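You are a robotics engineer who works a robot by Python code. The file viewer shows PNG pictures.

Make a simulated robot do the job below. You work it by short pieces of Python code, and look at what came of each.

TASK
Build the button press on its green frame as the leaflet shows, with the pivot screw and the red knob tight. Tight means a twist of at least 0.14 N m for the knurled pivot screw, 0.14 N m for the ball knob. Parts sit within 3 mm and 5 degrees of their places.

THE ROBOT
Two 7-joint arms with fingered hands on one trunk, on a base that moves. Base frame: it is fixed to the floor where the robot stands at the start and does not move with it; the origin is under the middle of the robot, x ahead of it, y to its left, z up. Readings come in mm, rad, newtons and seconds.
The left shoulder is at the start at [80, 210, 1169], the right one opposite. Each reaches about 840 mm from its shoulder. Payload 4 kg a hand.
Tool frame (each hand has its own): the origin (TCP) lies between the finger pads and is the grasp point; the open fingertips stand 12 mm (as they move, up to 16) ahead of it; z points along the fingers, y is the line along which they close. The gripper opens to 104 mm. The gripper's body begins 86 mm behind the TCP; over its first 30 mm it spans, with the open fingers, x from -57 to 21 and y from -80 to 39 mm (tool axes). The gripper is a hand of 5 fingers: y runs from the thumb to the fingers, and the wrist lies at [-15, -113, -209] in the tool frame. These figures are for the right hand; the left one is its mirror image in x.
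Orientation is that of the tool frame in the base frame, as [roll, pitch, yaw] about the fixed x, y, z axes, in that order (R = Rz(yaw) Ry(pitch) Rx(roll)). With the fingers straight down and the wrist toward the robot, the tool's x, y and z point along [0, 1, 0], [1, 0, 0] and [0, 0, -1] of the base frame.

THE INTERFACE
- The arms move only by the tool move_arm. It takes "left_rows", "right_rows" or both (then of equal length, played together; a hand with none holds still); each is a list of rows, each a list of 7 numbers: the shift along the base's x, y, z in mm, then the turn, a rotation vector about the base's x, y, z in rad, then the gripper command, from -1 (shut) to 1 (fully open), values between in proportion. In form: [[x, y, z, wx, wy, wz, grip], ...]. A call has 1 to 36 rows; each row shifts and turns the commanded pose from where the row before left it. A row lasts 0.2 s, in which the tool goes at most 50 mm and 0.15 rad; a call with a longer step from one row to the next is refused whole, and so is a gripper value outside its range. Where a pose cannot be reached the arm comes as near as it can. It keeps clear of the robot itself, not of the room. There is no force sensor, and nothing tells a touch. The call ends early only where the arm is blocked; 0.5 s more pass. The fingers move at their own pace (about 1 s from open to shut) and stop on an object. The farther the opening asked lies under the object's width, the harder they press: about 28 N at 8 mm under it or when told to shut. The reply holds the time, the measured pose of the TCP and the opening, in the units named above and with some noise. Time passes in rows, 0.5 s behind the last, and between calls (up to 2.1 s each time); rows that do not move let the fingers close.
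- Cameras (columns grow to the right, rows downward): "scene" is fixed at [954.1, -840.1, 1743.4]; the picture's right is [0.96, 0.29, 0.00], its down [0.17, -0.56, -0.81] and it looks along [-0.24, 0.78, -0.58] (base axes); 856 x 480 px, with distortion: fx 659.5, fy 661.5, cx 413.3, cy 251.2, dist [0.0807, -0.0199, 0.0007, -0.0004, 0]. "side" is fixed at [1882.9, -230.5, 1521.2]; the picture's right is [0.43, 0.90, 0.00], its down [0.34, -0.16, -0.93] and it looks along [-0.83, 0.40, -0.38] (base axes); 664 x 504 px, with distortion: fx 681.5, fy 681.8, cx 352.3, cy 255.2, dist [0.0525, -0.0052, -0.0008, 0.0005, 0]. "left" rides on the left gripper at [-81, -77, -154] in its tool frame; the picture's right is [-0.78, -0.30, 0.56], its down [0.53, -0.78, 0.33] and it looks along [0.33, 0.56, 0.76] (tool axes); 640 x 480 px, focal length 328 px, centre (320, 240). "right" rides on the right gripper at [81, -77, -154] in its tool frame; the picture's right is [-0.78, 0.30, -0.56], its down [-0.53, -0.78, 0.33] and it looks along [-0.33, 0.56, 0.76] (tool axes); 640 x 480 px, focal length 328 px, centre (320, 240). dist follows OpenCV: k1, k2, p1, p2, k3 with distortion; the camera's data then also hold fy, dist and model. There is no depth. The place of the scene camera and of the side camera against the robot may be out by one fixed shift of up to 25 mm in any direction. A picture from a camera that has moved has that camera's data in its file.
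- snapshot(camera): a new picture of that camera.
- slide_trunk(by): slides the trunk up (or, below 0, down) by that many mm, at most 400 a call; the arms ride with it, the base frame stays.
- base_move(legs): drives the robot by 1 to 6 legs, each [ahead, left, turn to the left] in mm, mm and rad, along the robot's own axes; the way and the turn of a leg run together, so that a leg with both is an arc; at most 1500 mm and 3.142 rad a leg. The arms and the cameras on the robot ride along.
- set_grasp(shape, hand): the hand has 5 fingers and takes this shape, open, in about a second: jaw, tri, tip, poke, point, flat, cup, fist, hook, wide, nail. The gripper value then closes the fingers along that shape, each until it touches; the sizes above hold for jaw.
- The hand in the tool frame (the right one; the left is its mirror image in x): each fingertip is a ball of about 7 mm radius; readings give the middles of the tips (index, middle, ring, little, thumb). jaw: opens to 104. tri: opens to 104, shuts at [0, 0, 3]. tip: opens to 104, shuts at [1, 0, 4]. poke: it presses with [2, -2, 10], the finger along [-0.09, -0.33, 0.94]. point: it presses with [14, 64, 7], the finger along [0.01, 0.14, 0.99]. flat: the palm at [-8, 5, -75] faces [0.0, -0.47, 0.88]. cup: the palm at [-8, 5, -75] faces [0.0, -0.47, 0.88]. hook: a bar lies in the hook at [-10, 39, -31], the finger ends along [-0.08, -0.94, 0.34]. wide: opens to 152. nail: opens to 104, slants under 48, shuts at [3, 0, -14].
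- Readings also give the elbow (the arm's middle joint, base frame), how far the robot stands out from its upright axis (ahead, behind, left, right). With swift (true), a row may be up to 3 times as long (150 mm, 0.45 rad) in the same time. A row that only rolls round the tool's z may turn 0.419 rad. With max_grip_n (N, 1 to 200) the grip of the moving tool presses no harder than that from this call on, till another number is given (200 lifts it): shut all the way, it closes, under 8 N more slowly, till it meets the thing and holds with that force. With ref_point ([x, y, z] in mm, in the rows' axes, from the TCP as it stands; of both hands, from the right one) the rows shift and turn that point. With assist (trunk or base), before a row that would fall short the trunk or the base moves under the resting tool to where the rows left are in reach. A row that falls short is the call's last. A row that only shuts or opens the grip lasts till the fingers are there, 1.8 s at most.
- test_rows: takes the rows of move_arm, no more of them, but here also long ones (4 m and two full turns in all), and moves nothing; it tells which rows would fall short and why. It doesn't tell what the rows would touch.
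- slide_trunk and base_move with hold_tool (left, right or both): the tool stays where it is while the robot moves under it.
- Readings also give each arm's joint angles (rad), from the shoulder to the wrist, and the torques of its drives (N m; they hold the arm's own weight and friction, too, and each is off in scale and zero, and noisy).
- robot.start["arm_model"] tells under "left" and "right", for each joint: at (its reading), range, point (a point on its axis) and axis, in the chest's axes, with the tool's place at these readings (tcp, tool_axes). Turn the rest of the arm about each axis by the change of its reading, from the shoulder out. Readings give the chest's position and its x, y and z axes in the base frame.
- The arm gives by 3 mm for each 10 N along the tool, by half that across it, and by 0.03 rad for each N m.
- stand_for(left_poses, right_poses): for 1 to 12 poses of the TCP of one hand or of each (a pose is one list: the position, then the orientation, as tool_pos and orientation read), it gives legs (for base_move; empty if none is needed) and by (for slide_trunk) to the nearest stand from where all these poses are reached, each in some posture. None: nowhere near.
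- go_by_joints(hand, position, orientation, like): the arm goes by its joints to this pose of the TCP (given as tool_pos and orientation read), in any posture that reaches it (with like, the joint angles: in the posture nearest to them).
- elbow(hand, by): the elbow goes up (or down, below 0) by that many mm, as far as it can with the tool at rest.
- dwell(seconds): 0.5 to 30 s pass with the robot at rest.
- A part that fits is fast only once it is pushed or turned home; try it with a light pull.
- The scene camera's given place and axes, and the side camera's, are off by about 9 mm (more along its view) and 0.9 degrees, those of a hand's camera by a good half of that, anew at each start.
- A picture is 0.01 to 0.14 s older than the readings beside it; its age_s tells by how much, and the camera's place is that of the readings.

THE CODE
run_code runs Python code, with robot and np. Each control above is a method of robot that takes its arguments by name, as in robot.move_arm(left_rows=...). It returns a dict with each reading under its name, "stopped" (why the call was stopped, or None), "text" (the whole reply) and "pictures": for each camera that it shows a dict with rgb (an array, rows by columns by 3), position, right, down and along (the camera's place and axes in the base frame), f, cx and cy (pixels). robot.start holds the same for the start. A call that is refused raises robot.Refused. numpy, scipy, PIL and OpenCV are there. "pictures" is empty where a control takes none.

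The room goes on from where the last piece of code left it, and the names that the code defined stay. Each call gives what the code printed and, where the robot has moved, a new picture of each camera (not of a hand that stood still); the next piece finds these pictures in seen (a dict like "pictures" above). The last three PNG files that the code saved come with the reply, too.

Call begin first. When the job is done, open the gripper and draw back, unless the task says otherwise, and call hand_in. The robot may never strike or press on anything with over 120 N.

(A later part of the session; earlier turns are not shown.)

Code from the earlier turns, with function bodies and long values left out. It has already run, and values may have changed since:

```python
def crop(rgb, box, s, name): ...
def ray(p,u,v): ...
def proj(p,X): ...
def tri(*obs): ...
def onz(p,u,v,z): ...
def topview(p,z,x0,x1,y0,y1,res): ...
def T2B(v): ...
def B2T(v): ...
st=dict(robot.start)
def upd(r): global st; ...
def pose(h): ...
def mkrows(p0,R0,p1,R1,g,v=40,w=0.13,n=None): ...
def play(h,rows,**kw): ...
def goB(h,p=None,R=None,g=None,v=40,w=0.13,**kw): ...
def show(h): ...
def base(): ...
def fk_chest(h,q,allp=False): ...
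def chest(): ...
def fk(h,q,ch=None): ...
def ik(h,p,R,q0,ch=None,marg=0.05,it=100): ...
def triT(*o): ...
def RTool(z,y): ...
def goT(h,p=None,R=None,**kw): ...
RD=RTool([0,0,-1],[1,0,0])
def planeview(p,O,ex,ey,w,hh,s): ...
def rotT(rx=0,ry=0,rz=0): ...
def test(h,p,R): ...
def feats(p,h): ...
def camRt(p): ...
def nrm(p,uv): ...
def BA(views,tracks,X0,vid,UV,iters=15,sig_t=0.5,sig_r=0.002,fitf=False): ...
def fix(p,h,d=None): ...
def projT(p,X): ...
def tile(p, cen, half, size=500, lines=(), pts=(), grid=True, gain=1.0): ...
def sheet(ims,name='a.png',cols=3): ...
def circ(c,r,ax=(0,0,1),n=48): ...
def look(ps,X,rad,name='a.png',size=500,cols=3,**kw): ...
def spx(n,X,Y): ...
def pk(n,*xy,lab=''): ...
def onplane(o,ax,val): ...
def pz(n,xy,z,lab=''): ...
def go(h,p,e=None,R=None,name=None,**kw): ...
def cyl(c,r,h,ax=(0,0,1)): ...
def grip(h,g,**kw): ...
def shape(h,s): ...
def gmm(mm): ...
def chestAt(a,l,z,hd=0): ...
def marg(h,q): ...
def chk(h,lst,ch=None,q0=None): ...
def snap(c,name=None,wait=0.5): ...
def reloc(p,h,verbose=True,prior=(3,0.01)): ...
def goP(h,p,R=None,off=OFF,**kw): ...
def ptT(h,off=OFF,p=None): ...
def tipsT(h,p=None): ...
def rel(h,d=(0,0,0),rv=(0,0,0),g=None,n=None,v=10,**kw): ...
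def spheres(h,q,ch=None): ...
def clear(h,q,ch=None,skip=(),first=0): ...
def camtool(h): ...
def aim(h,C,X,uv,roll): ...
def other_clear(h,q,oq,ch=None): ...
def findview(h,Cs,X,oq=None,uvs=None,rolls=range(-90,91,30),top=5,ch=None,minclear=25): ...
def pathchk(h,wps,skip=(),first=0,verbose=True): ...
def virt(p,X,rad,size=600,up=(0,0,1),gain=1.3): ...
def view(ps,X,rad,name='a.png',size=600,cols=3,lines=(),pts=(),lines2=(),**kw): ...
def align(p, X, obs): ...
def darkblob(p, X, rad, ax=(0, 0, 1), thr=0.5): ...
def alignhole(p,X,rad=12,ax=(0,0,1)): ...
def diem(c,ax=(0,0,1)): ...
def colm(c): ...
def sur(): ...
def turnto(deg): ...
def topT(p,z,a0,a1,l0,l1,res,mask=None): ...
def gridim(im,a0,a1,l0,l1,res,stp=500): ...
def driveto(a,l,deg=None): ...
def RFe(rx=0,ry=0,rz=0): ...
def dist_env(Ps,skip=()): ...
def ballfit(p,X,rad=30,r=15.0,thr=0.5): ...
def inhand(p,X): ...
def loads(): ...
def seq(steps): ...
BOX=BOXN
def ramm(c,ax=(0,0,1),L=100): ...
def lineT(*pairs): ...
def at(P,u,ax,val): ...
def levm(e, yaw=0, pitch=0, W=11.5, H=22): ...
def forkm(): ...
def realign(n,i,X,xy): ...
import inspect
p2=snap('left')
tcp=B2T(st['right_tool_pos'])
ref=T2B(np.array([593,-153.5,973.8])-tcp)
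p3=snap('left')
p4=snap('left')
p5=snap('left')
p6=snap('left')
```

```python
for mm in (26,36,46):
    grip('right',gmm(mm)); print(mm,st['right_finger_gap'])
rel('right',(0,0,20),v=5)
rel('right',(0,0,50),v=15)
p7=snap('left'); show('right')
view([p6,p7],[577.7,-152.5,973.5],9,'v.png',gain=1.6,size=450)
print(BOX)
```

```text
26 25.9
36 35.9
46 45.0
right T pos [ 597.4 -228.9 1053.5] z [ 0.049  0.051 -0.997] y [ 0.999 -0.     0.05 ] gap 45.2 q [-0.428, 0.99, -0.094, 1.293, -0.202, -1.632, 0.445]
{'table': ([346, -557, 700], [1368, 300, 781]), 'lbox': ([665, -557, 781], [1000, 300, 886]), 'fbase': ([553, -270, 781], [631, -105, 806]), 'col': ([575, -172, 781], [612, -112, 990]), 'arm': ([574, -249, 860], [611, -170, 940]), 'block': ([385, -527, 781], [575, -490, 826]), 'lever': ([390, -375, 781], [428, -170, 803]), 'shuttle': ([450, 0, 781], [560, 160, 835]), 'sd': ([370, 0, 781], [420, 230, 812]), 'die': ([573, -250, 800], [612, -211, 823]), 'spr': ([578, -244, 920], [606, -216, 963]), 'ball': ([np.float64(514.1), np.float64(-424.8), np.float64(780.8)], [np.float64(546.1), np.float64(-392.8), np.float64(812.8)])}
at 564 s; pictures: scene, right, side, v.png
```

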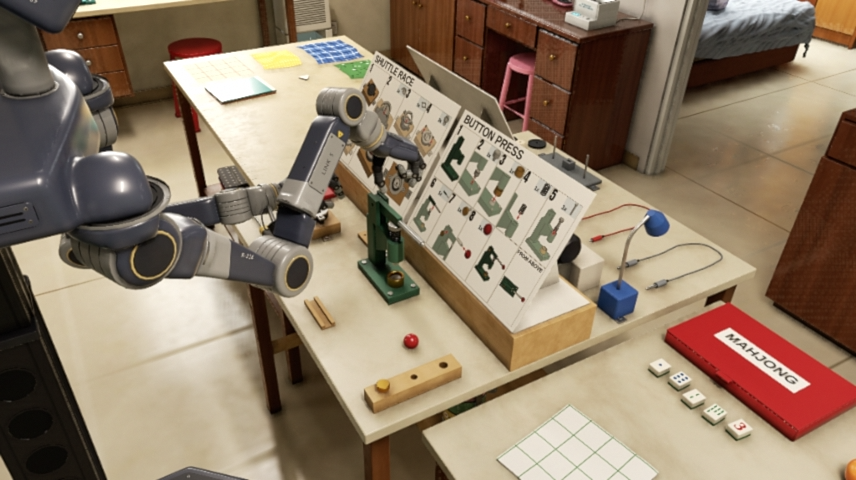

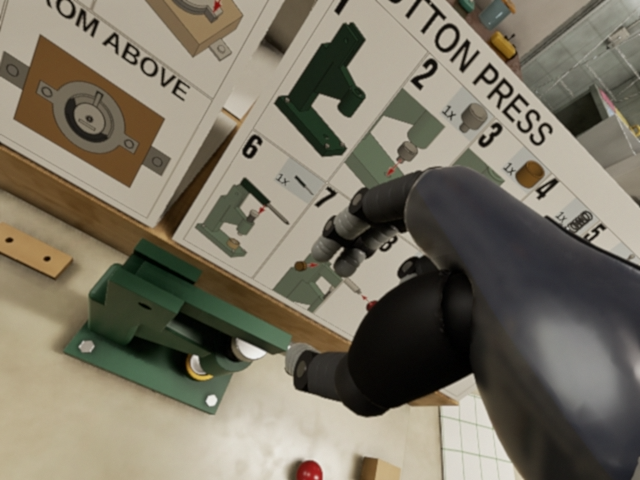

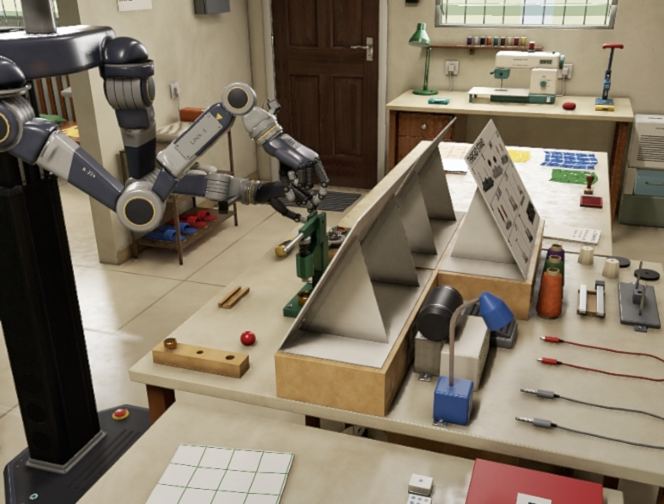

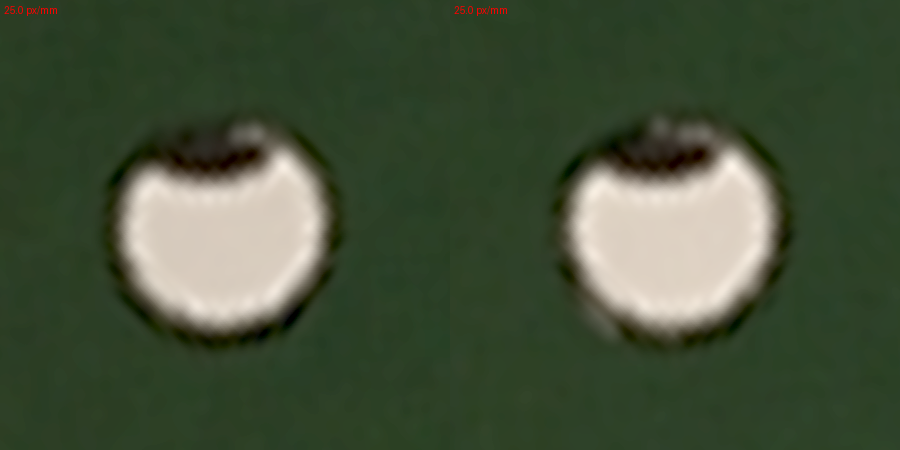

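```python
BOX['alever']=([584,-343,961],[601,-138,985])
BOX['lever']=([390,-275,781],[428,-170,800])
def tipsTool(h):
    p,R=pose(h)
    return (np.array(st[h+'_fingertips']).reshape(-1,3)-p)@R
print(pose('right'))
print(st['right_fingertips'])
print(tipsTool('right').round(1))
print([ (j['range']) for j in robot.start['arm_model']['right']['joints']] if 'joints' in robot.start['arm_model']['right'] else robot.start['arm_model']['right'])
print(st['chest position'],st['chest axes'],st['trunk travel left (down, up)'])
```

```text
(array([ 576.3,  277.8, 1053.5]), array([[-0.7282871 ,  0.68526463, -0.00320866],
       [ 0.68337337,  0.7266095 ,  0.07098929],
       [ 0.05097789,  0.04950787, -0.99747192]]))
[[9.0, 29.6, 3.8], [-8.9, 30.3, 3.6], [-25.3, -7.3, -54.5], [-37.3, -8.1, -62.1], [-0.8, -31.0, 3.5]]
[[ 190.  -621.1 1031.2]
 [ 203.5 -632.8 1031.6]
 [ 186.8 -674.3 1086.9]
 [ 194.6 -683.4 1094.5]
 [ 155.7 -671.8 1027.3]]
{'at': [-0.01641, 0.54978, 0.02007, 2.09282, -0.00873, -1.99509, -0.01047], 'range': [[-1.8675, 1.8675], [-1.15192, 2.16421], [-2.56563, 2.56563], [0.03491, 2.56563], [-2.86234, 2.86234], [-2.00713, 2.00713], [-3.00197, 3.00197]], 'point': [[76.7, -210.1, 70.3], [76.9, -210.1, 0.3], [124.1, -209.3, -76.3], [217.3, -207.4, -265.6], [245.4, -208.4, -171.6], [342.5, -210.3, 7.7], [384.9, -210.3, -48.0]], 'axis': [[0.0027, 0.0, -1.0], [0.0164, -0.9999, 0.0], [0.5247, 0.0086, -0.8512], [-0.0007, -0.9999, -0.0105], [0.4762, -0.0096, 0.8793], [-0.0084, -0.9999, -0.0064], [0.6053, 0.0, -0.796]], 'slides': [False, False, False, False, False, False, False], 'tcp': [456.9, -195.3, -201.0], 'tool_axes': [[0.0, 1.0, 0.0], [1.0, 0.0, 0.0043], [0.0043, 0.0, -1.0]]}
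[182.3, -183.7, 1228.2] [[0.6841, 0.7294, -0.0023], [-0.7294, 0.6841, -0.0008], [0.001, 0.0023, 1.0]] [-604.0, 236.0]
at 564 s; pictures: none, as the robot has not moved
```

```python
AX=np.array([1,-0.0125,0]);AX/=np.linalg.norm(AX)
from scipy.spatial.transform import Rotation as Rot
def Rroll(phi,ax=AX):
    y=Rot.from_rotvec(ax*np.radians(phi)).apply([0,0,1.])
    return RTool(ax,y)
q0=np.array(st['right_joint angles'])
r=ik('right',T2B(np.array([565,-153,973.])),Rroll(-90),q0)
print(r)
print(chestAt(-12,-259,1228))
print(clear('right',r[0]), marg('right',r[0]))
```

```text
(array([-0.00686079,  0.33163994, -0.80727289,  1.43458923, -0.84827088, -0.20151537, -0.49153582]), np.float64(3.8560723947341944e-05))
(array([ 180.263324 , -186.3602265, 1228.       ]), array([[ 0.68581835, -0.72777276,  0.        ],
       [ 0.72777276,  0.68581835,  0.        ],
       [ 0.        ,  0.        ,  1.        ]]))
(-5.0, 'col') [1.86063921 1.48355994 1.75835711 1.13104077 2.01406912 1.80561463 2.51043418]
at 564 s; pictures: none, as the robot has not moved
```

```python
def scan(h,P,Rf,phi0,ch,q0,step=10,lo=-270,hi=180,skip=('col','alever'),verbose=False):
    out={}
    q,e=ik(h,T2B(P),Rf(phi0),q0,ch)
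    if e>1: return out
    qs=q.copy()
    for d in (1,-1):
        q=qs.copy(); phi=phi0
        while lo<=phi<=hi:
            qn,e=ik(h,T2B(P),Rf(phi),q,ch)
            if e>1: break
            out[phi]=(qn,np.abs(qn-q).max(),marg(h,qn).min(),clear(h,qn,ch,skip=skip))
            q=qn; phi+=d*step
    return dict(sorted(out.items()))
P=np.array([560,-153,973.])
for (a,l,z) in [(-12,-259,1228),(-100,-259,1228),(-100,-100,1228),(-12,-100,1228),(-100,-259,1100),(-100,-100,1100),(-100,0,1228),(-100,-100,1350)]:
    o=scan('right',P,Rroll,-120,chestAt(a,l,z),q0,step=15)
    print((a,l,z),' '.join(f"{k}:{v[1]:.2f}/{v[2]:.2f}/{v[3][0]:.0f}/q6={v[0][5]:.1f}" for k,v in o.items()))
    print()
```

```text
(-12, -259, 1228) -270:0.17/0.21/27/q6=-1.8 -255:0.17/0.21/22/q6=-1.8 -240:0.16/0.22/18/q6=-1.8 -225:0.16/0.27/15/q6=-1.7 -210:0.14/0.33/13/q6=-1.7 -195:0.13/0.43/14/q6=-1.6 -180:0.15/0.55/16/q6=-1.5 -165:0.18/0.70/21/q6=-1.3 -150:0.21/0.88/26/q6=-1.1 -135:0.24/1.07/27/q6=-0.9 -120:0.00/1.05/27/q6=-0.7 -105:0.25/1.07/27/q6=-0.4 -90:0.34/1.13/27/q6=-0.2 -75:1.17/0.81/22/q6=0.2 -60:0.28/0.63/18/q6=0.4 -45:0.23/0.60/15/q6=0.6 -30:0.22/0.61/13/q6=0.9 -15:0.20/0.65/14/q6=1.1 0:0.18/0.61/17/q6=1.2 15:0.17/0.44/21/q6=1.4 30:0.17/0.28/26/q6=1.5 45:0.18/0.14/27/q6=1.6 60:0.18/0.09/27/q6=1.7 75:0.16/0.16/27/q6=1.6 90:0.14/0.30/27/q6=1.5 105:0.16/0.46/22/q6=1.3 120:0.17/0.54/18/q6=1.2 135:0.17/0.47/15/q6=1.0 150:0.18/0.41/13/q6=0.8 165:0.19/0.37/14/q6=0.6 180:0.23/0.36/17/q6=0.4

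(-100, -259, 1228) -270:0.16/0.05/36/q6=-1.5 -255:0.15/0.05/32/q6=-1.4 -240:0.24/0.05/21/q6=-1.4 -225:0.25/0.29/15/q6=-1.4 -210:0.19/0.54/13/q6=-1.4 -195:0.15/0.71/14/q6=-1.3 -180:0.14/0.81/16/q6=-1.2 -165:0.16/0.94/21/q6=-1.1 -150:0.19/1.08/26/q6=-0.9 -135:0.21/1.14/27/q6=-0.7 -120:0.00/1.15/27/q6=-0.5 -105:0.23/1.13/27/q6=-0.3 -90:0.37/1.08/27/q6=-0.0 -75:0.46/0.99/22/q6=0.2 -60:0.24/0.86/18/q6=0.5 -45:0.24/0.71/15/q6=0.7 -30:0.24/0.52/13/q6=1.0 -15:0.26/0.26/14/q6=1.2 0:0.21/0.05/19/q6=1.4 15:0.15/0.05/28/q6=1.4 30:0.16/0.05/35/q6=1.5 45:0.16/0.05/40/q6=1.5 60:0.16/0.05/43/q6=1.5 75:0.16/0.05/41/q6=1.5 90:0.16/0.05/36/q6=1.4 105:0.15/0.05/32/q6=1.4 120:0.15/0.05/21/q6=1.3 135:0.24/0.29/15/q6=1.1 150:0.25/0.54/13/q6=0.9 165:0.20/0.70/14/q6=0.7 180:0.21/0.67/16/q6=0.5

(-100, -100, 1228) -270:0.13/0.29/27/q6=-1.7 -255:0.12/0.33/22/q6=-1.7 -240:0.11/0.38/18/q6=-1.6 -225:0.10/0.46/15/q6=-1.5 -210:0.12/0.56/13/q6=-1.5 -195:0.14/0.67/14/q6=-1.3 -180:0.16/0.81/16/q6=-1.2 -165:0.18/0.97/21/q6=-1.0 -150:0.19/1.05/26/q6=-0.9 -135:0.21/1.06/27/q6=-0.7 -120:0.00/1.06/27/q6=-0.5 -105:0.29/1.02/27/q6=-0.2 -90:0.38/1.01/27/q6=0.2 -75:0.33/0.84/22/q6=0.5 -60:0.23/0.82/18/q6=0.7 -45:0.20/0.86/15/q6=0.9 -30:0.18/0.91/13/q6=1.1 -15:0.18/0.77/14/q6=1.2 0:0.18/0.65/16/q6=1.4 15:0.17/0.56/21/q6=1.4 30:0.16/0.50/26/q6=1.5 45:0.15/0.47/27/q6=1.5 60:0.13/0.46/27/q6=1.5 75:0.12/0.47/27/q6=1.5 90:0.10/0.50/27/q6=1.5 105:0.10/0.53/22/q6=1.5 120:0.11/0.57/18/q6=1.4 135:0.12/0.46/15/q6=1.4 150:0.13/0.33/13/q6=1.3 165:0.14/0.19/14/q6=1.2 180:0.15/0.05/17/q6=1.1

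(-12, -100, 1228) -270:0.13/0.09/27/q6=-1.9 -255:0.12/0.14/22/q6=-1.9 -240:0.11/0.20/18/q6=-1.8 -225:0.10/0.28/15/q6=-1.7 -210:0.12/0.39/13/q6=-1.6 -195:0.15/0.51/14/q6=-1.5 -180:0.17/0.66/16/q6=-1.3 -165:0.18/0.80/21/q6=-1.2 -150:0.19/0.77/26/q6=-1.0 -135:0.27/0.76/27/q6=-0.8 -120:0.00/0.69/27/q6=-0.6 -105:0.37/0.50/27/q6=-0.5 -90:0.51/0.18/27/q6=-0.4 -75:2.19/0.05/28/q6=-0.6 -60:0.40/0.05/26/q6=-0.7 -45:0.22/0.05/31/q6=-0.9 -30:0.28/0.05/34/q6=-1.2 -15:0.20/0.05/23/q6=-1.4 0:0.11/0.09/16/q6=-1.4 15:0.11/0.20/21/q6=-1.4 30:0.12/0.30/26/q6=-1.4 45:0.14/0.26/27/q6=-1.3 60:0.14/0.21/27/q6=-1.3 75:0.15/0.18/27/q6=-1.2 90:0.15/0.16/27/q6=-1.0 105:0.16/0.15/22/q6=-0.9 120:0.19/0.16/18/q6=-0.7 135:0.22/0.21/15/q6=-0.5 150:0.26/0.29/13/q6=-0.2 165:0.31/0.44/14/q6=0.1 180:0.30/0.25/16/q6=0.4

(-100, -259, 1100) -270:0.16/0.12/27/q6=-1.6 -255:0.17/0.29/22/q6=-1.6 -240:0.16/0.37/18/q6=-1.6 -225:0.16/0.40/15/q6=-1.6 -210:0.15/0.44/13/q6=-1.6 -195:0.14/0.51/14/q6=-1.5 -180:0.14/0.60/16/q6=-1.4 -165:0.14/0.72/21/q6=-1.3 -150:0.16/0.85/26/q6=-1.2 -135:0.18/1.01/27/q6=-1.0 -120:0.00/1.20/27/q6=-0.8 -105:0.20/1.19/27/q6=-0.6 -90:0.21/1.20/27/q6=-0.4 -75:0.24/1.24/22/q6=-0.2 -60:0.41/1.22/18/q6=0.1 -45:0.33/1.13/15/q6=0.3 -30:0.21/1.02/13/q6=0.5 -15:0.21/0.89/14/q6=0.7 0:0.19/0.75/16/q6=0.9 15:0.17/0.61/21/q6=1.1 30:0.15/0.47/26/q6=1.2 45:0.16/0.34/27/q6=1.3 60:0.17/0.23/27/q6=1.4 75:0.16/0.19/27/q6=1.4 90:0.13/0.22/27/q6=1.4 105:0.10/0.32/22/q6=1.3 120:0.13/0.45/18/q6=1.3 135:0.14/0.59/15/q6=1.1 150:0.14/0.71/13/q6=1.0 165:0.15/0.67/14/q6=0.9 180:0.18/0.63/16/q6=0.8

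(-100, -100, 1100) -270:0.13/0.14/27/q6=-1.9 -255:0.13/0.18/22/q6=-1.8 -240:0.12/0.23/18/q6=-1.8 -225:0.11/0.29/15/q6=-1.7 -210:0.11/0.37/13/q6=-1.6 -195:0.11/0.46/14/q6=-1.5 -180:0.13/0.57/16/q6=-1.4 -165:0.14/0.70/21/q6=-1.3 -150:0.16/0.84/26/q6=-1.2 -135:0.17/0.95/27/q6=-1.0 -120:0.00/0.94/27/q6=-0.8 -105:0.18/0.95/27/q6=-0.6 -90:0.19/0.98/27/q6=-0.5 -75:0.32/0.98/22/q6=-0.2 -60:0.75/0.27/18/q6=-0.2 -45:0.84/0.05/15/q6=-0.4 -30:0.79/0.05/13/q6=-0.6 -15:0.32/0.05/14/q6=-0.8 0:0.17/0.07/16/q6=-0.8 15:0.14/0.08/21/q6=-0.9 30:0.12/0.12/26/q6=-0.9 45:0.11/0.17/27/q6=-0.9 60:0.10/0.24/27/q6=-0.9 75:0.10/0.19/27/q6=-0.8 90:0.10/0.10/27/q6=-0.8 105:0.12/0.05/22/q6=-0.7 120:0.14/0.05/18/q6=-0.6 135:0.13/0.05/15/q6=-0.5 150:0.14/0.05/13/q6=-0.3 165:0.16/0.05/14/q6=-0.2 180:1.23/0.05/16/q6=0.1

(-100, 0, 1228) -270:0.10/0.24/27/q6=-1.7 -255:0.10/0.34/22/q6=-1.6 -240:0.09/0.43/18/q6=-1.5 -225:0.10/0.51/15/q6=-1.4 -210:0.12/0.57/13/q6=-1.3 -195:0.13/0.63/14/q6=-1.2 -180:0.16/0.66/16/q6=-1.1 -165:0.20/0.67/21/q6=-1.0 -150:0.25/0.65/26/q6=-0.8 -135:0.32/0.59/27/q6=-0.7 -120:0.00/0.45/27/q6=-0.6 -105:0.41/0.22/27/q6=-0.5 -90:0.58/0.05/29/q6=-0.7 -75:0.81/0.05/29/q6=-0.8 -60:0.83/0.05/23/q6=-1.1 -45:0.22/0.05/27/q6=-1.1 -30:0.36/0.05/15/q6=-1.3 -15:0.12/0.10/14/q6=-1.3 0:0.10/0.19/16/q6=-1.3 15:0.11/0.30/21/q6=-1.3 30:0.12/0.42/26/q6=-1.2 45:0.13/0.51/27/q6=-1.2 60:0.13/0.45/27/q6=-1.1 75:0.14/0.40/27/q6=-0.9 90:0.15/0.37/27/q6=-0.8 105:0.18/0.36/22/q6=-0.6 120:0.20/0.37/18/q6=-0.4 135:0.24/0.43/15/q6=-0.2 150:0.27/0.50/13/q6=0.1 165:0.27/0.35/14/q6=0.4 180:0.23/0.20/16/q6=0.6

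(-100, -100, 1350) -270:0.19/0.05/30/q6=-1.4 -255:0.26/0.24/22/q6=-1.4 -240:0.19/0.50/18/q6=-1.4 -225:0.16/0.70/15/q6=-1.3 -210:0.13/0.80/13/q6=-1.2 -195:0.16/0.93/14/q6=-1.1 -180:0.19/1.07/16/q6=-0.9 -165:0.21/1.13/21/q6=-0.7 -150:0.22/1.15/26/q6=-0.5 -135:0.24/1.13/27/q6=-0.3 -120:0.00/1.08/27/q6=-0.1 -105:0.26/0.99/27/q6=0.2 -90:0.26/0.87/27/q6=0.5 -75:0.26/0.72/22/q6=0.7 -60:0.25/0.53/18/q6=1.0 -45:0.25/0.28/15/q6=1.2 -30:0.23/0.05/18/q6=1.4 -15:0.15/0.05/26/q6=1.5 0:0.16/0.05/34/q6=1.5 15:0.16/0.05/40/q6=1.5 30:0.16/0.05/44/q6=1.5 45:0.16/0.05/46/q6=1.5 60:0.16/0.05/44/q6=1.5 75:0.16/0.05/38/q6=1.4 90:0.15/0.05/30/q6=1.3 105:0.19/0.24/22/q6=1.3 120:0.26/0.50/18/q6=1.2 135:0.20/0.70/15/q6=1.1 150:0.16/0.63/13/q6=1.0 165:0.18/0.46/14/q6=0.9 180:0.21/0.24/16/q6=0.8
at 564 s; pictures: none, as the robot has not moved
```

```python
wp=[([520,-330,1060],RD),([416,-509.5,960],RD),([416,-509.5,880],RD)]
pathchk('right',wp)
```

```text
path [ 520 -330 1060] clear (54.4, 'alever') other 162 ik 0.0 [-0.3   0.83 -0.07  1.72 -0.17 -1.93  0.25]
path [ 416. -510.  960.] clear (75.7, 'alever') other 201 ik 0.0 [ 0.08  0.25  0.17  2.16  0.12 -1.78 -0.2 ]
path [ 416. -510.  880.] clear (39.0, 'block') other 236 ik 0.0 [ 0.07  0.02  0.17  2.05  0.14 -1.44 -0.21]
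at 564 s; pictures: none, as the robot has not moved
```

```python
goT('right',wp[0][0],wp[0][1],v=25)
goT('right',wp[1][0],wp[1][1],v=30)
goT('right',wp[2][0],wp[2][1],v=15)
show('right')
s1=snap('right')
rel('right',(0,0,-25),v=8)
s2=snap('right'); show('right')
SC=np.array([416,-509.5,824.])
def scm(c,top=824):
    return [circ([c[0],c[1],top],12),circ([c[0],c[1],811],12)]
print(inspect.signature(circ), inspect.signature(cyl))
view([s1,s2],SC-[0,0,5],25,'v.png',cols=2)
```

```text
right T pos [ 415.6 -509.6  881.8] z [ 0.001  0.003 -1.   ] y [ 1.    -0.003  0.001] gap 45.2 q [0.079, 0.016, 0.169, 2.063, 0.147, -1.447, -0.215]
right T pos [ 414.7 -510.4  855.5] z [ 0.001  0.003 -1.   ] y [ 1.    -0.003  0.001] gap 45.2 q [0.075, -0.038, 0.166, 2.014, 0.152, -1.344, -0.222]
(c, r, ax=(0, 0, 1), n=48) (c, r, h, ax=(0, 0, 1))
at 572 s; pictures: scene, right, side, v.png
```

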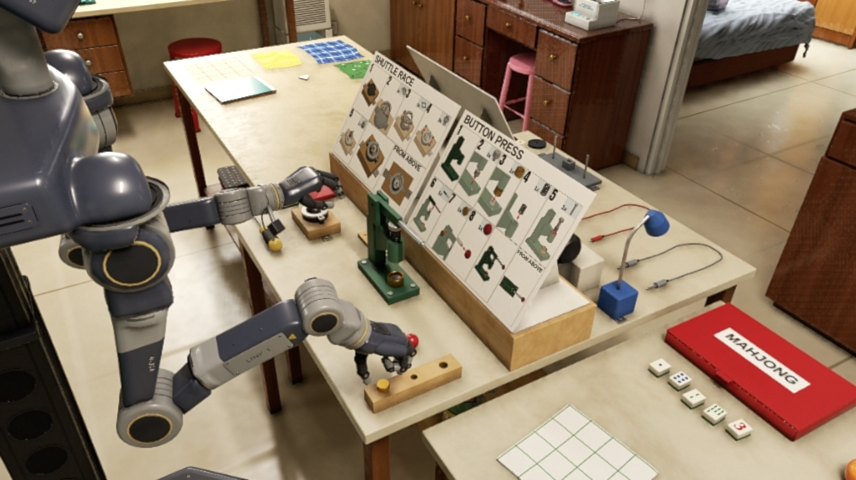

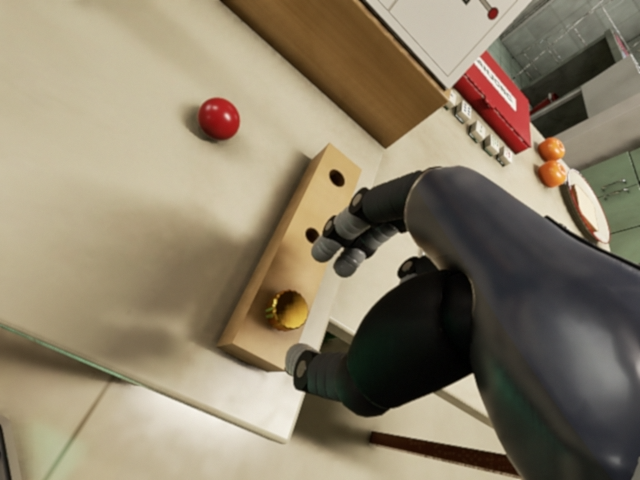

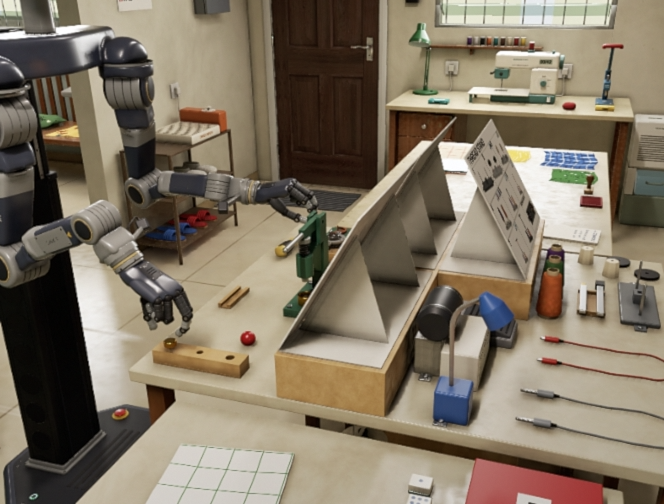

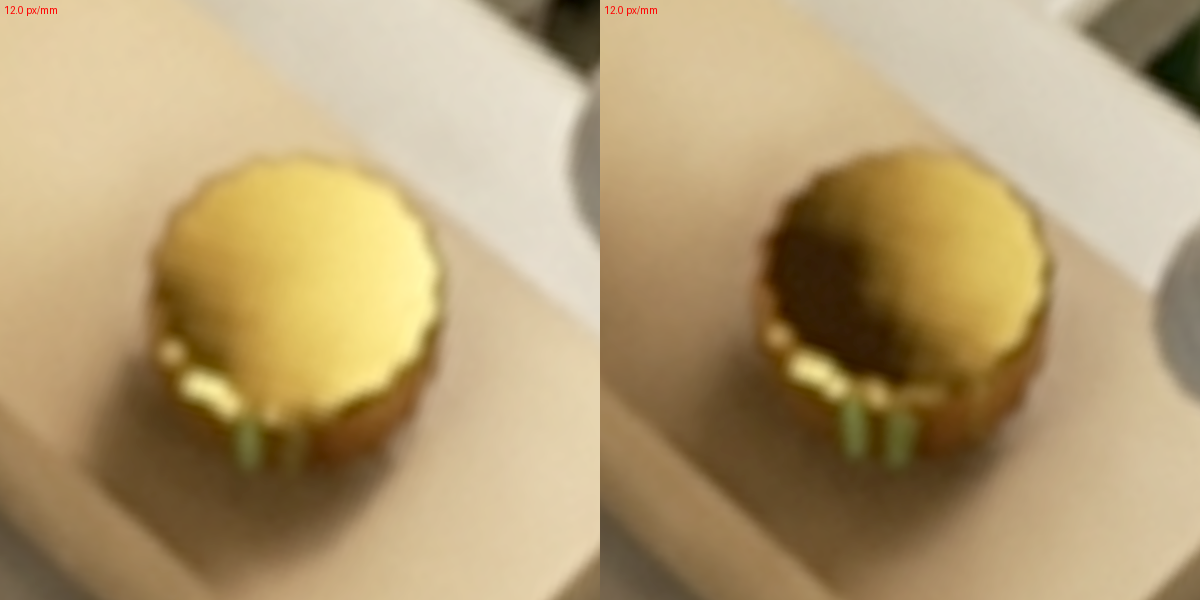

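```python
goT('right',[416,-509.5,856],rotT(0,0,70)@RD,v=10)
s3=snap('right'); show('right')
view([s1,s2,s3],SC-[0,0,5],22,'v.png',cols=3,size=500,lines=[circ(SC,12),circ(SC-[0,0,10],12)])
```

```text
right T pos [ 417.2 -508.6  856.5] z [-0.001 -0.003 -1.   ] y [ 0.341  0.94  -0.004] gap 45.2 q [0.281, 0.351, 0.208, 1.6, 0.62, -1.955, -1.461]
at 575 s; pictures: scene, right, side, v.png
```

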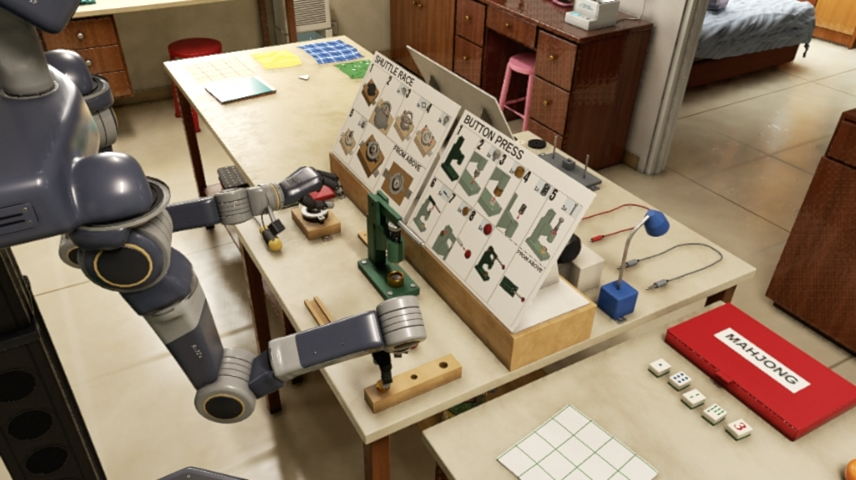

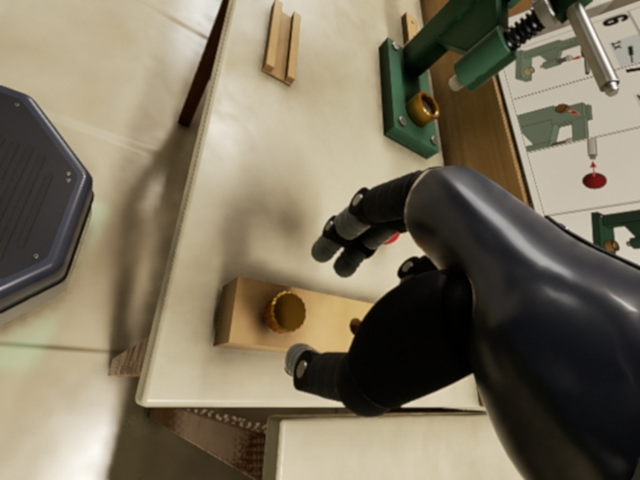

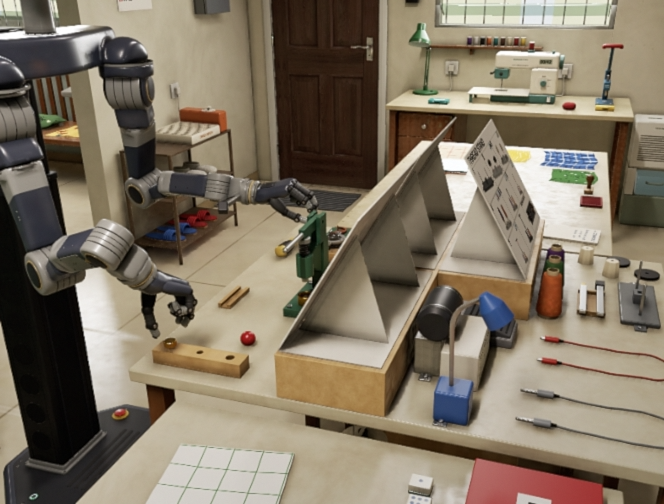

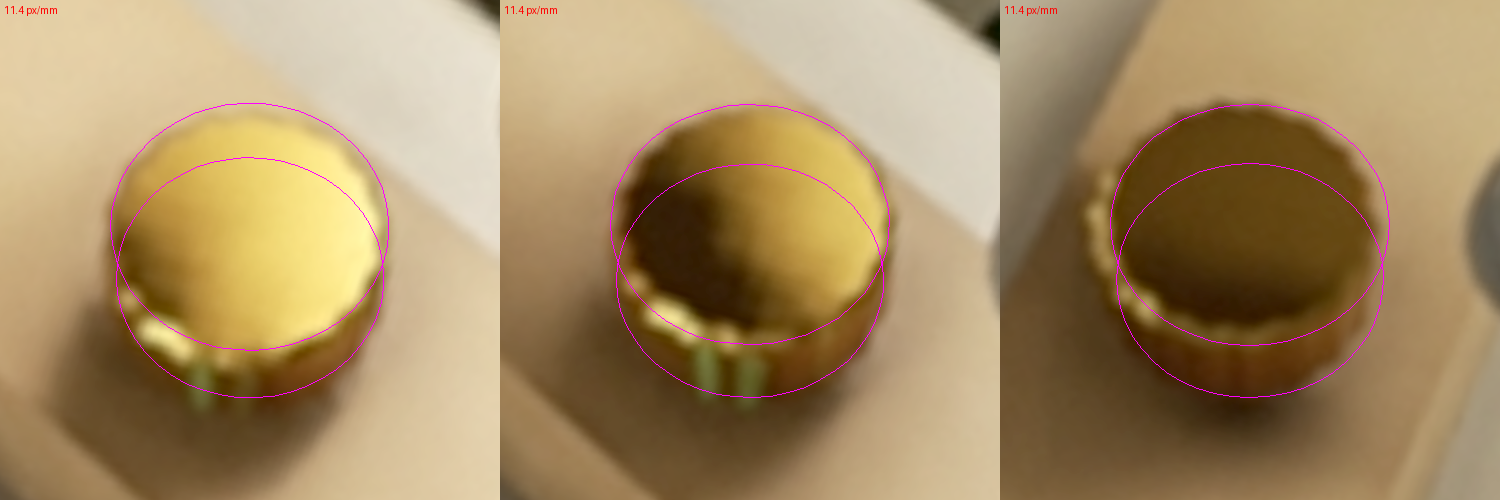

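```python
SC=np.array([415.7,-509.3,823.8])
OS=np.array([0,-0.7,3.5])
goT('right',[416,-509.5,856],RD,g=gmm(38),v=10)
goP('right',SC+[0,0,12],RD,off=OS,v=6)
s4=snap('right'); show('right'); print(ptT('right',OS))
goP('right',SC+[0,0,-5],RD,off=OS,v=4)
s5=snap('right'); show('right'); print(ptT('right',OS)); print(st['right_fingertips'])
view([s4,s5],SC-[0,0,5],40,'v.png',cols=2,size=600,lines=[circ(SC,12),circ(SC-[0,0,10],12)])
```

```text
right T pos [ 416.6 -509.8  838. ] z [ 0.004  0.    -1.   ] y [1.    0.004 0.004] gap 39.7 q [0.075, -0.066, 0.161, 1.969, 0.157, -1.269, -0.229]
[ 415.92084107 -509.75318395  834.49750774]
right T pos [ 415.1 -508.1  822.7] z [-0.008  0.003 -1.   ] y [ 1.     0.005 -0.008] gap 39.7 q [0.073, -0.08, 0.159, 1.93, 0.161, -1.229, -0.234]
[ 414.37285793 -508.14248864  819.20543142]
[[10.1, 26.2, 4.6], [-9.1, 26.1, 3.4], [-25.3, -7.3, -54.5], [-36.1, -7.6, -62.7], [0.4, -26.9, 3.5]]
at 581 s; pictures: scene, right, side, v.png
```

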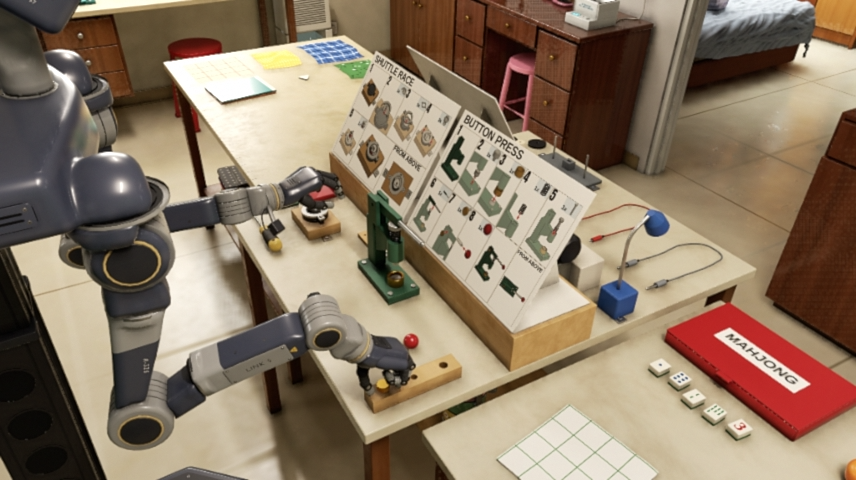

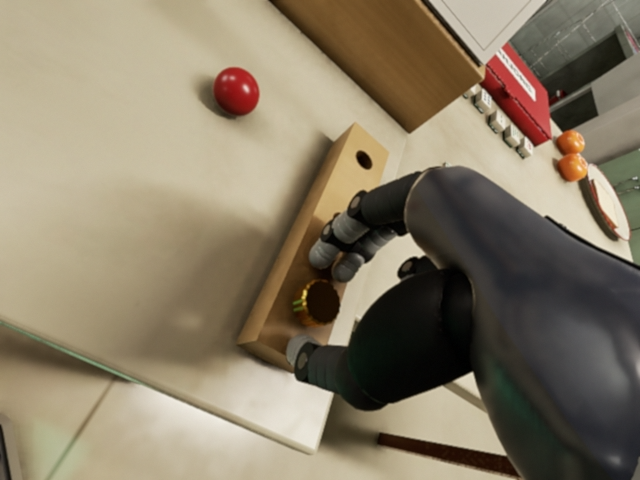

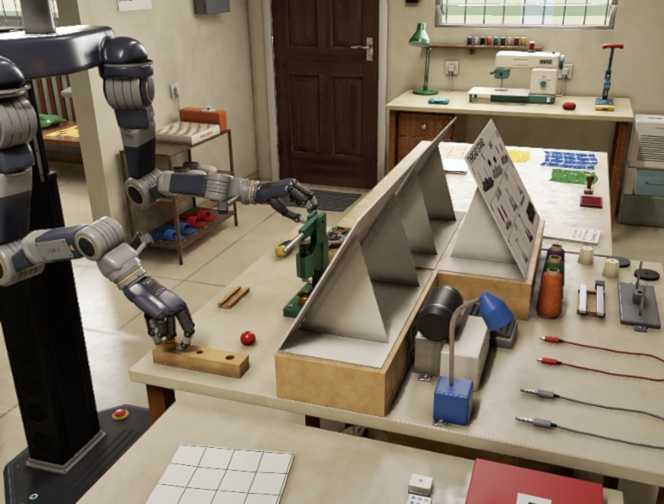

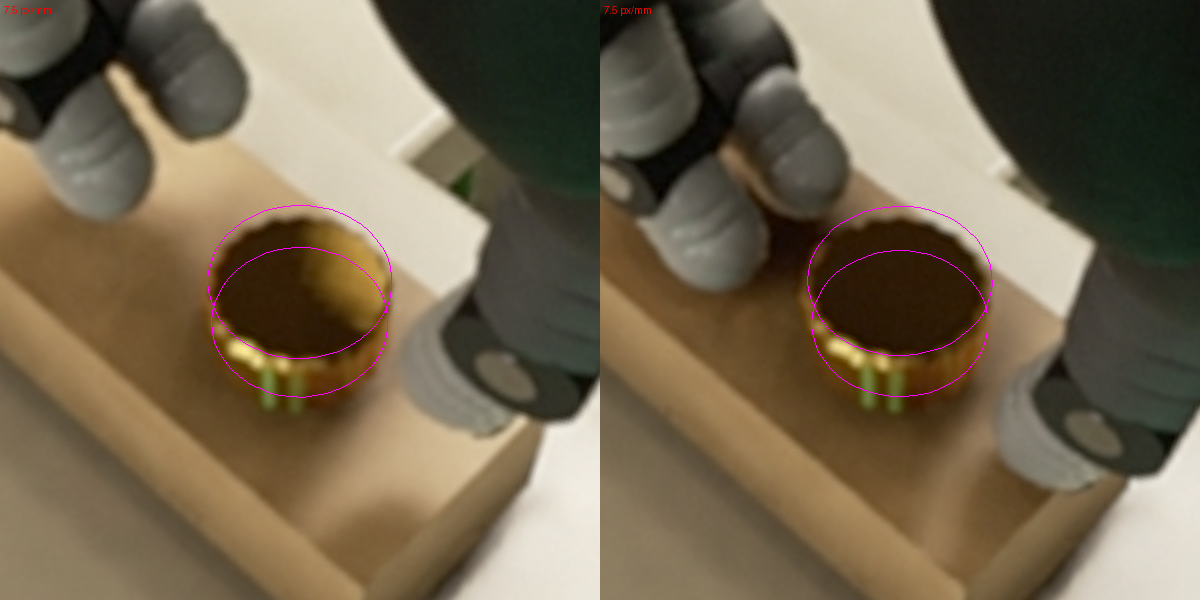

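```python
rel('right',(0.5,-0.3,-1.0),n=1)
grip('right',gmm(28),max_grip_n=5)
grip('right',-1,max_grip_n=5); show('right'); print(st['right_fingertips'])
s6=snap('right')
grip('right',-1,max_grip_n=16); show('right'); print(st['right_fingertips'])
s7=snap('right')
print(ptT('right',OS))
SC=np.array([415.7,-509.3,822.3])
view([s6,s7],SC-[0,0,5],35,'v.png',cols=2,size=600,lines=[circ(SC,12),circ(SC-[0,0,12],12)])
```

```text
right T pos [ 415.1 -509.8  821.8] z [-0.009  0.004 -1.   ] y [ 1.     0.003 -0.009] gap 25.3 q [0.075, -0.077, 0.161, 1.925, 0.162, -1.225, -0.236]
[[8.5, 18.4, 4.0], [-8.4, 16.6, 2.7], [-25.0, -5.9, -63.4], [-36.5, -6.6, -68.9], [0.6, -18.1, 1.7]]
right T pos [ 414.8 -510.1  821.8] z [-0.009  0.004 -1.   ] y [ 1.     0.003 -0.009] gap 21.8 q [0.075, -0.077, 0.161, 1.923, 0.162, -1.225, -0.236]
[[8.9, 16.0, 2.4], [-9.2, 14.7, 2.1], [-25.2, -5.0, -64.0], [-36.6, -6.1, -68.6], [0.3, -15.9, 1.6]]
[ 414.09789987 -509.89827827  818.30763901]
at 585 s; pictures: scene, right, side, v.png
```

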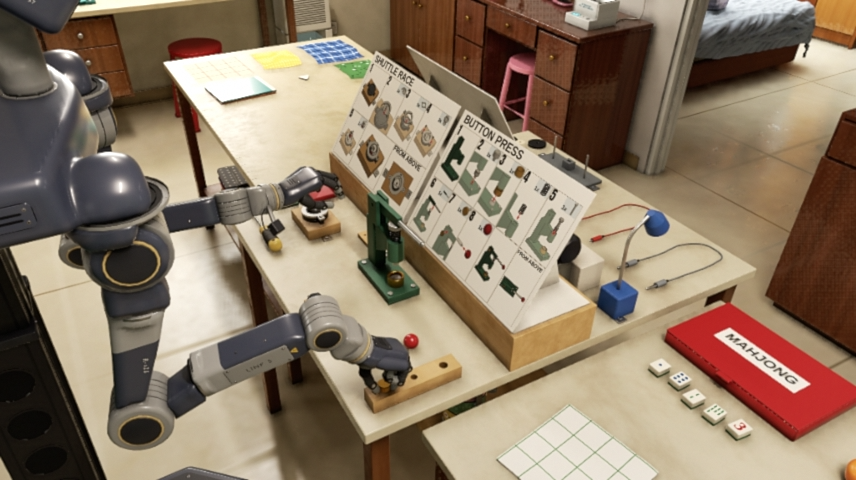

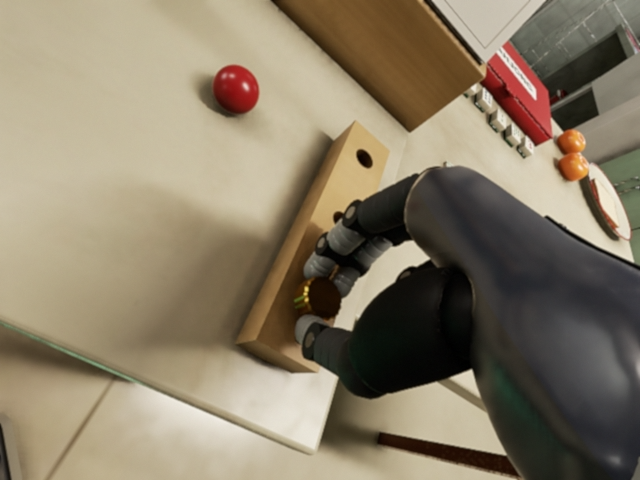

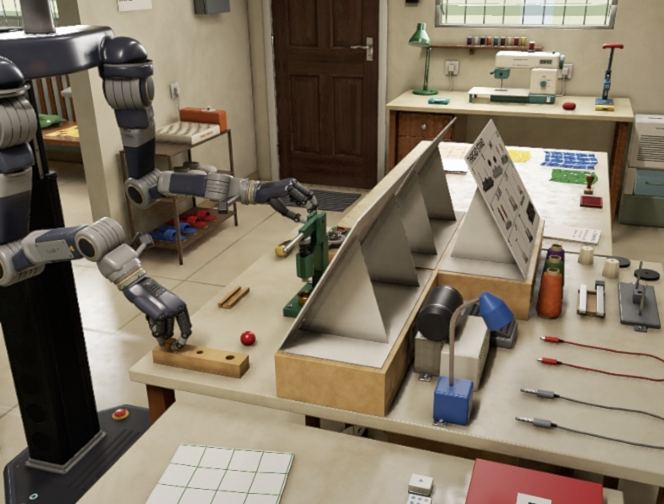

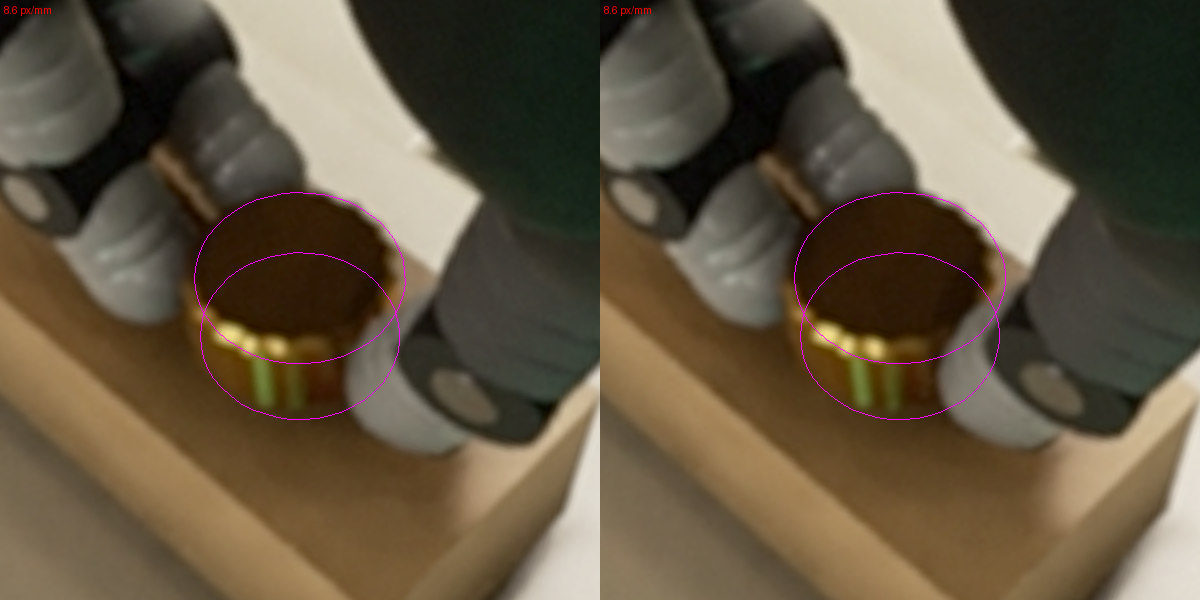

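```python
grip('right',-1,max_grip_n=5)
grip('right',gmm(27)); grip('right',gmm(31))
rel('right',(0,0,-1.7),n=2)
grip('right',-1,max_grip_n=5); show('right'); print(st['right_fingertips'])
grip('right',-1,max_grip_n=15); show('right'); print(st['right_fingertips'])
s8=snap('right')
rel('right',(0,0,10),v=2)
s9=snap('right'); show('right')
view([s7,s8,s9],SC-[0,0,2],35,'v.png',cols=3,size=500)
```

```text
right T pos [ 416.4 -508.9  822.7] z [-0.001  0.004 -1.   ] y [ 1.     0.001 -0.001] gap 13.5 q [0.075, -0.082, 0.159, 1.929, 0.164, -1.22, -0.234]
[[9.2, 15.8, 5.2], [-8.7, 14.9, 4.4], [-25.1, -6.6, -54.2], [-36.3, -8.1, -60.3], [0.0, -18.9, 3.5]]
right T pos [ 415.4 -509.1  822.2] z [-0.003  0.003 -1.   ] y [ 1.     0.003 -0.003] gap 16.6 q [0.073, -0.082, 0.159, 1.927, 0.162, -1.22, -0.234]
[[9.5, 14.8, 4.3], [-8.5, 13.9, 2.7], [-25.3, -6.4, -60.7], [-37.1, -6.7, -65.7], [-0.3, -16.4, 3.5]]
right T pos [ 415.8 -509.2  829.8] z [-0.008  0.003 -1.   ] y [ 1.     0.004 -0.008] gap 15.1 q [0.075, -0.07, 0.159, 1.946, 0.159, -1.253, -0.23]
at 592 s; pictures: scene, right, side, v.png
```

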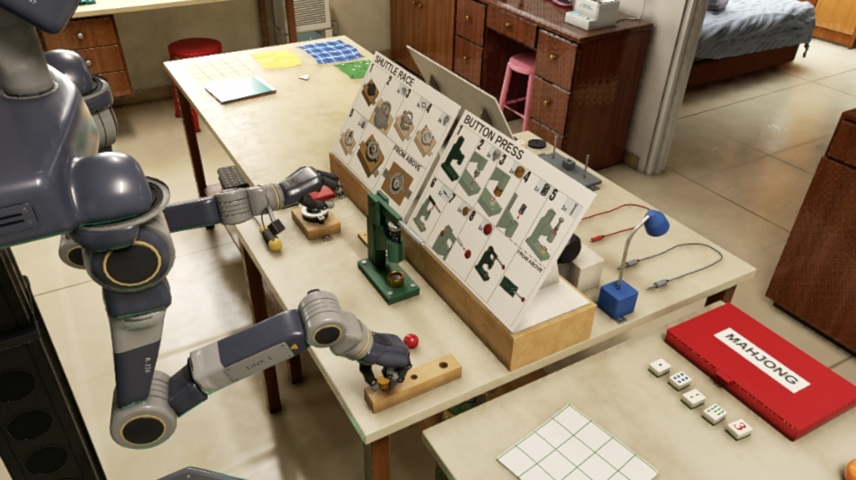

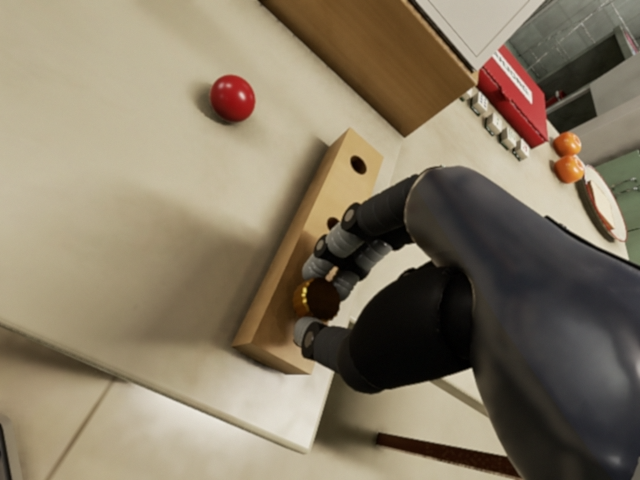

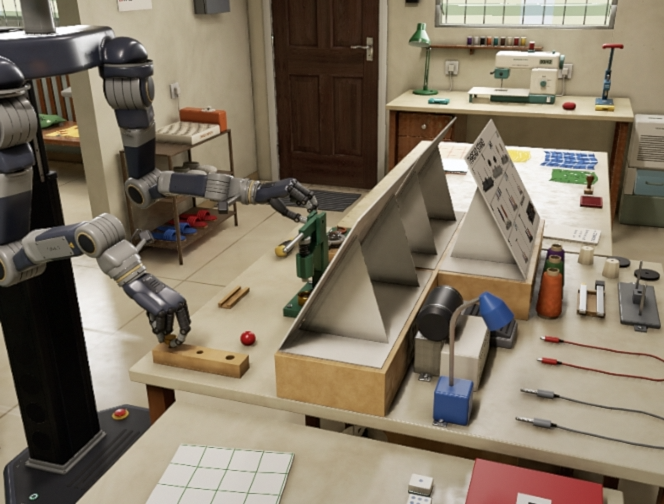

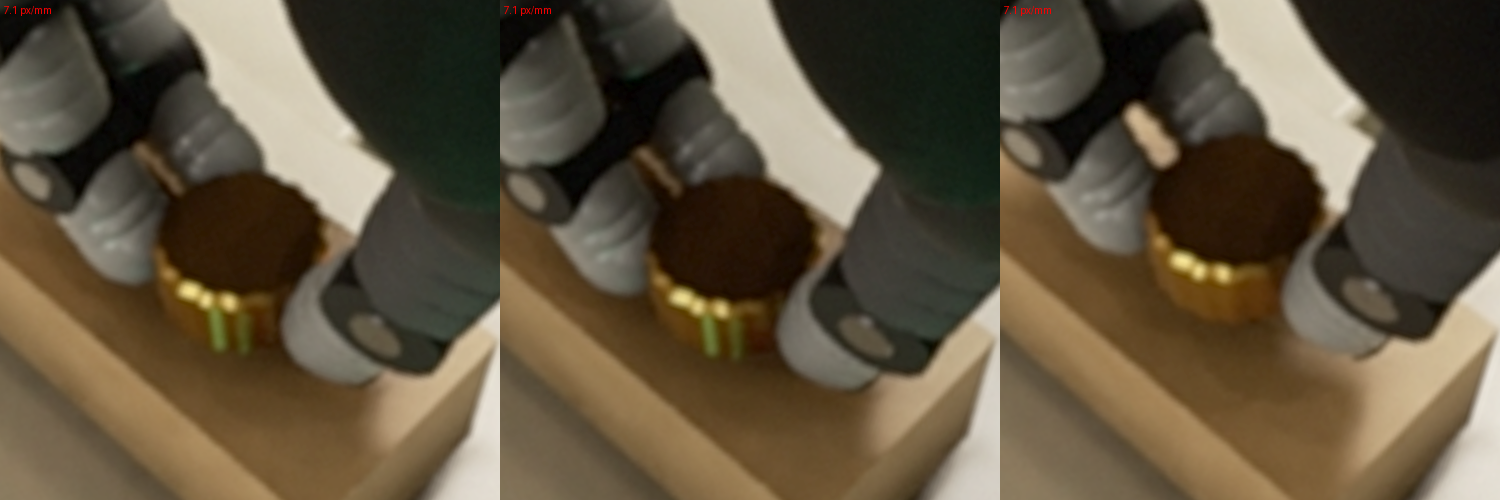

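```python
rel('right',(0,0,30),v=3)
s10=snap('right'); show('right')
rel('right',(0,0,40),v=8)
s11=snap('right'); show('right'); print(st['right_fingertips'])
X=ptT('right',[0,0,15])
sd=snap('side'); sc=snap('scene')
view([s11,sd,sc],X,40,'v.png',cols=3,size=500)
```

```text
right T pos [ 414.9 -509.2  859.6] z [-0.008  0.003 -1.   ] y [ 1.     0.004 -0.008] gap 15.1 q [0.079, -0.021, 0.164, 2.014, 0.154, -1.368, -0.223]
right T pos [ 417.1 -510.8  901.3] z [-0.008  0.003 -1.   ] y [ 1.     0.004 -0.008] gap 15.2 q [0.084, 0.072, 0.168, 2.087, 0.143, -1.534, -0.213]
[[9.5, 14.8, 4.3], [-9.2, 14.7, 4.2], [-24.5, -4.6, -66.5], [-37.1, -6.2, -70.1], [0.7, -17.1, 3.1]]
at 598 s; pictures: scene, right, side, v.png
```

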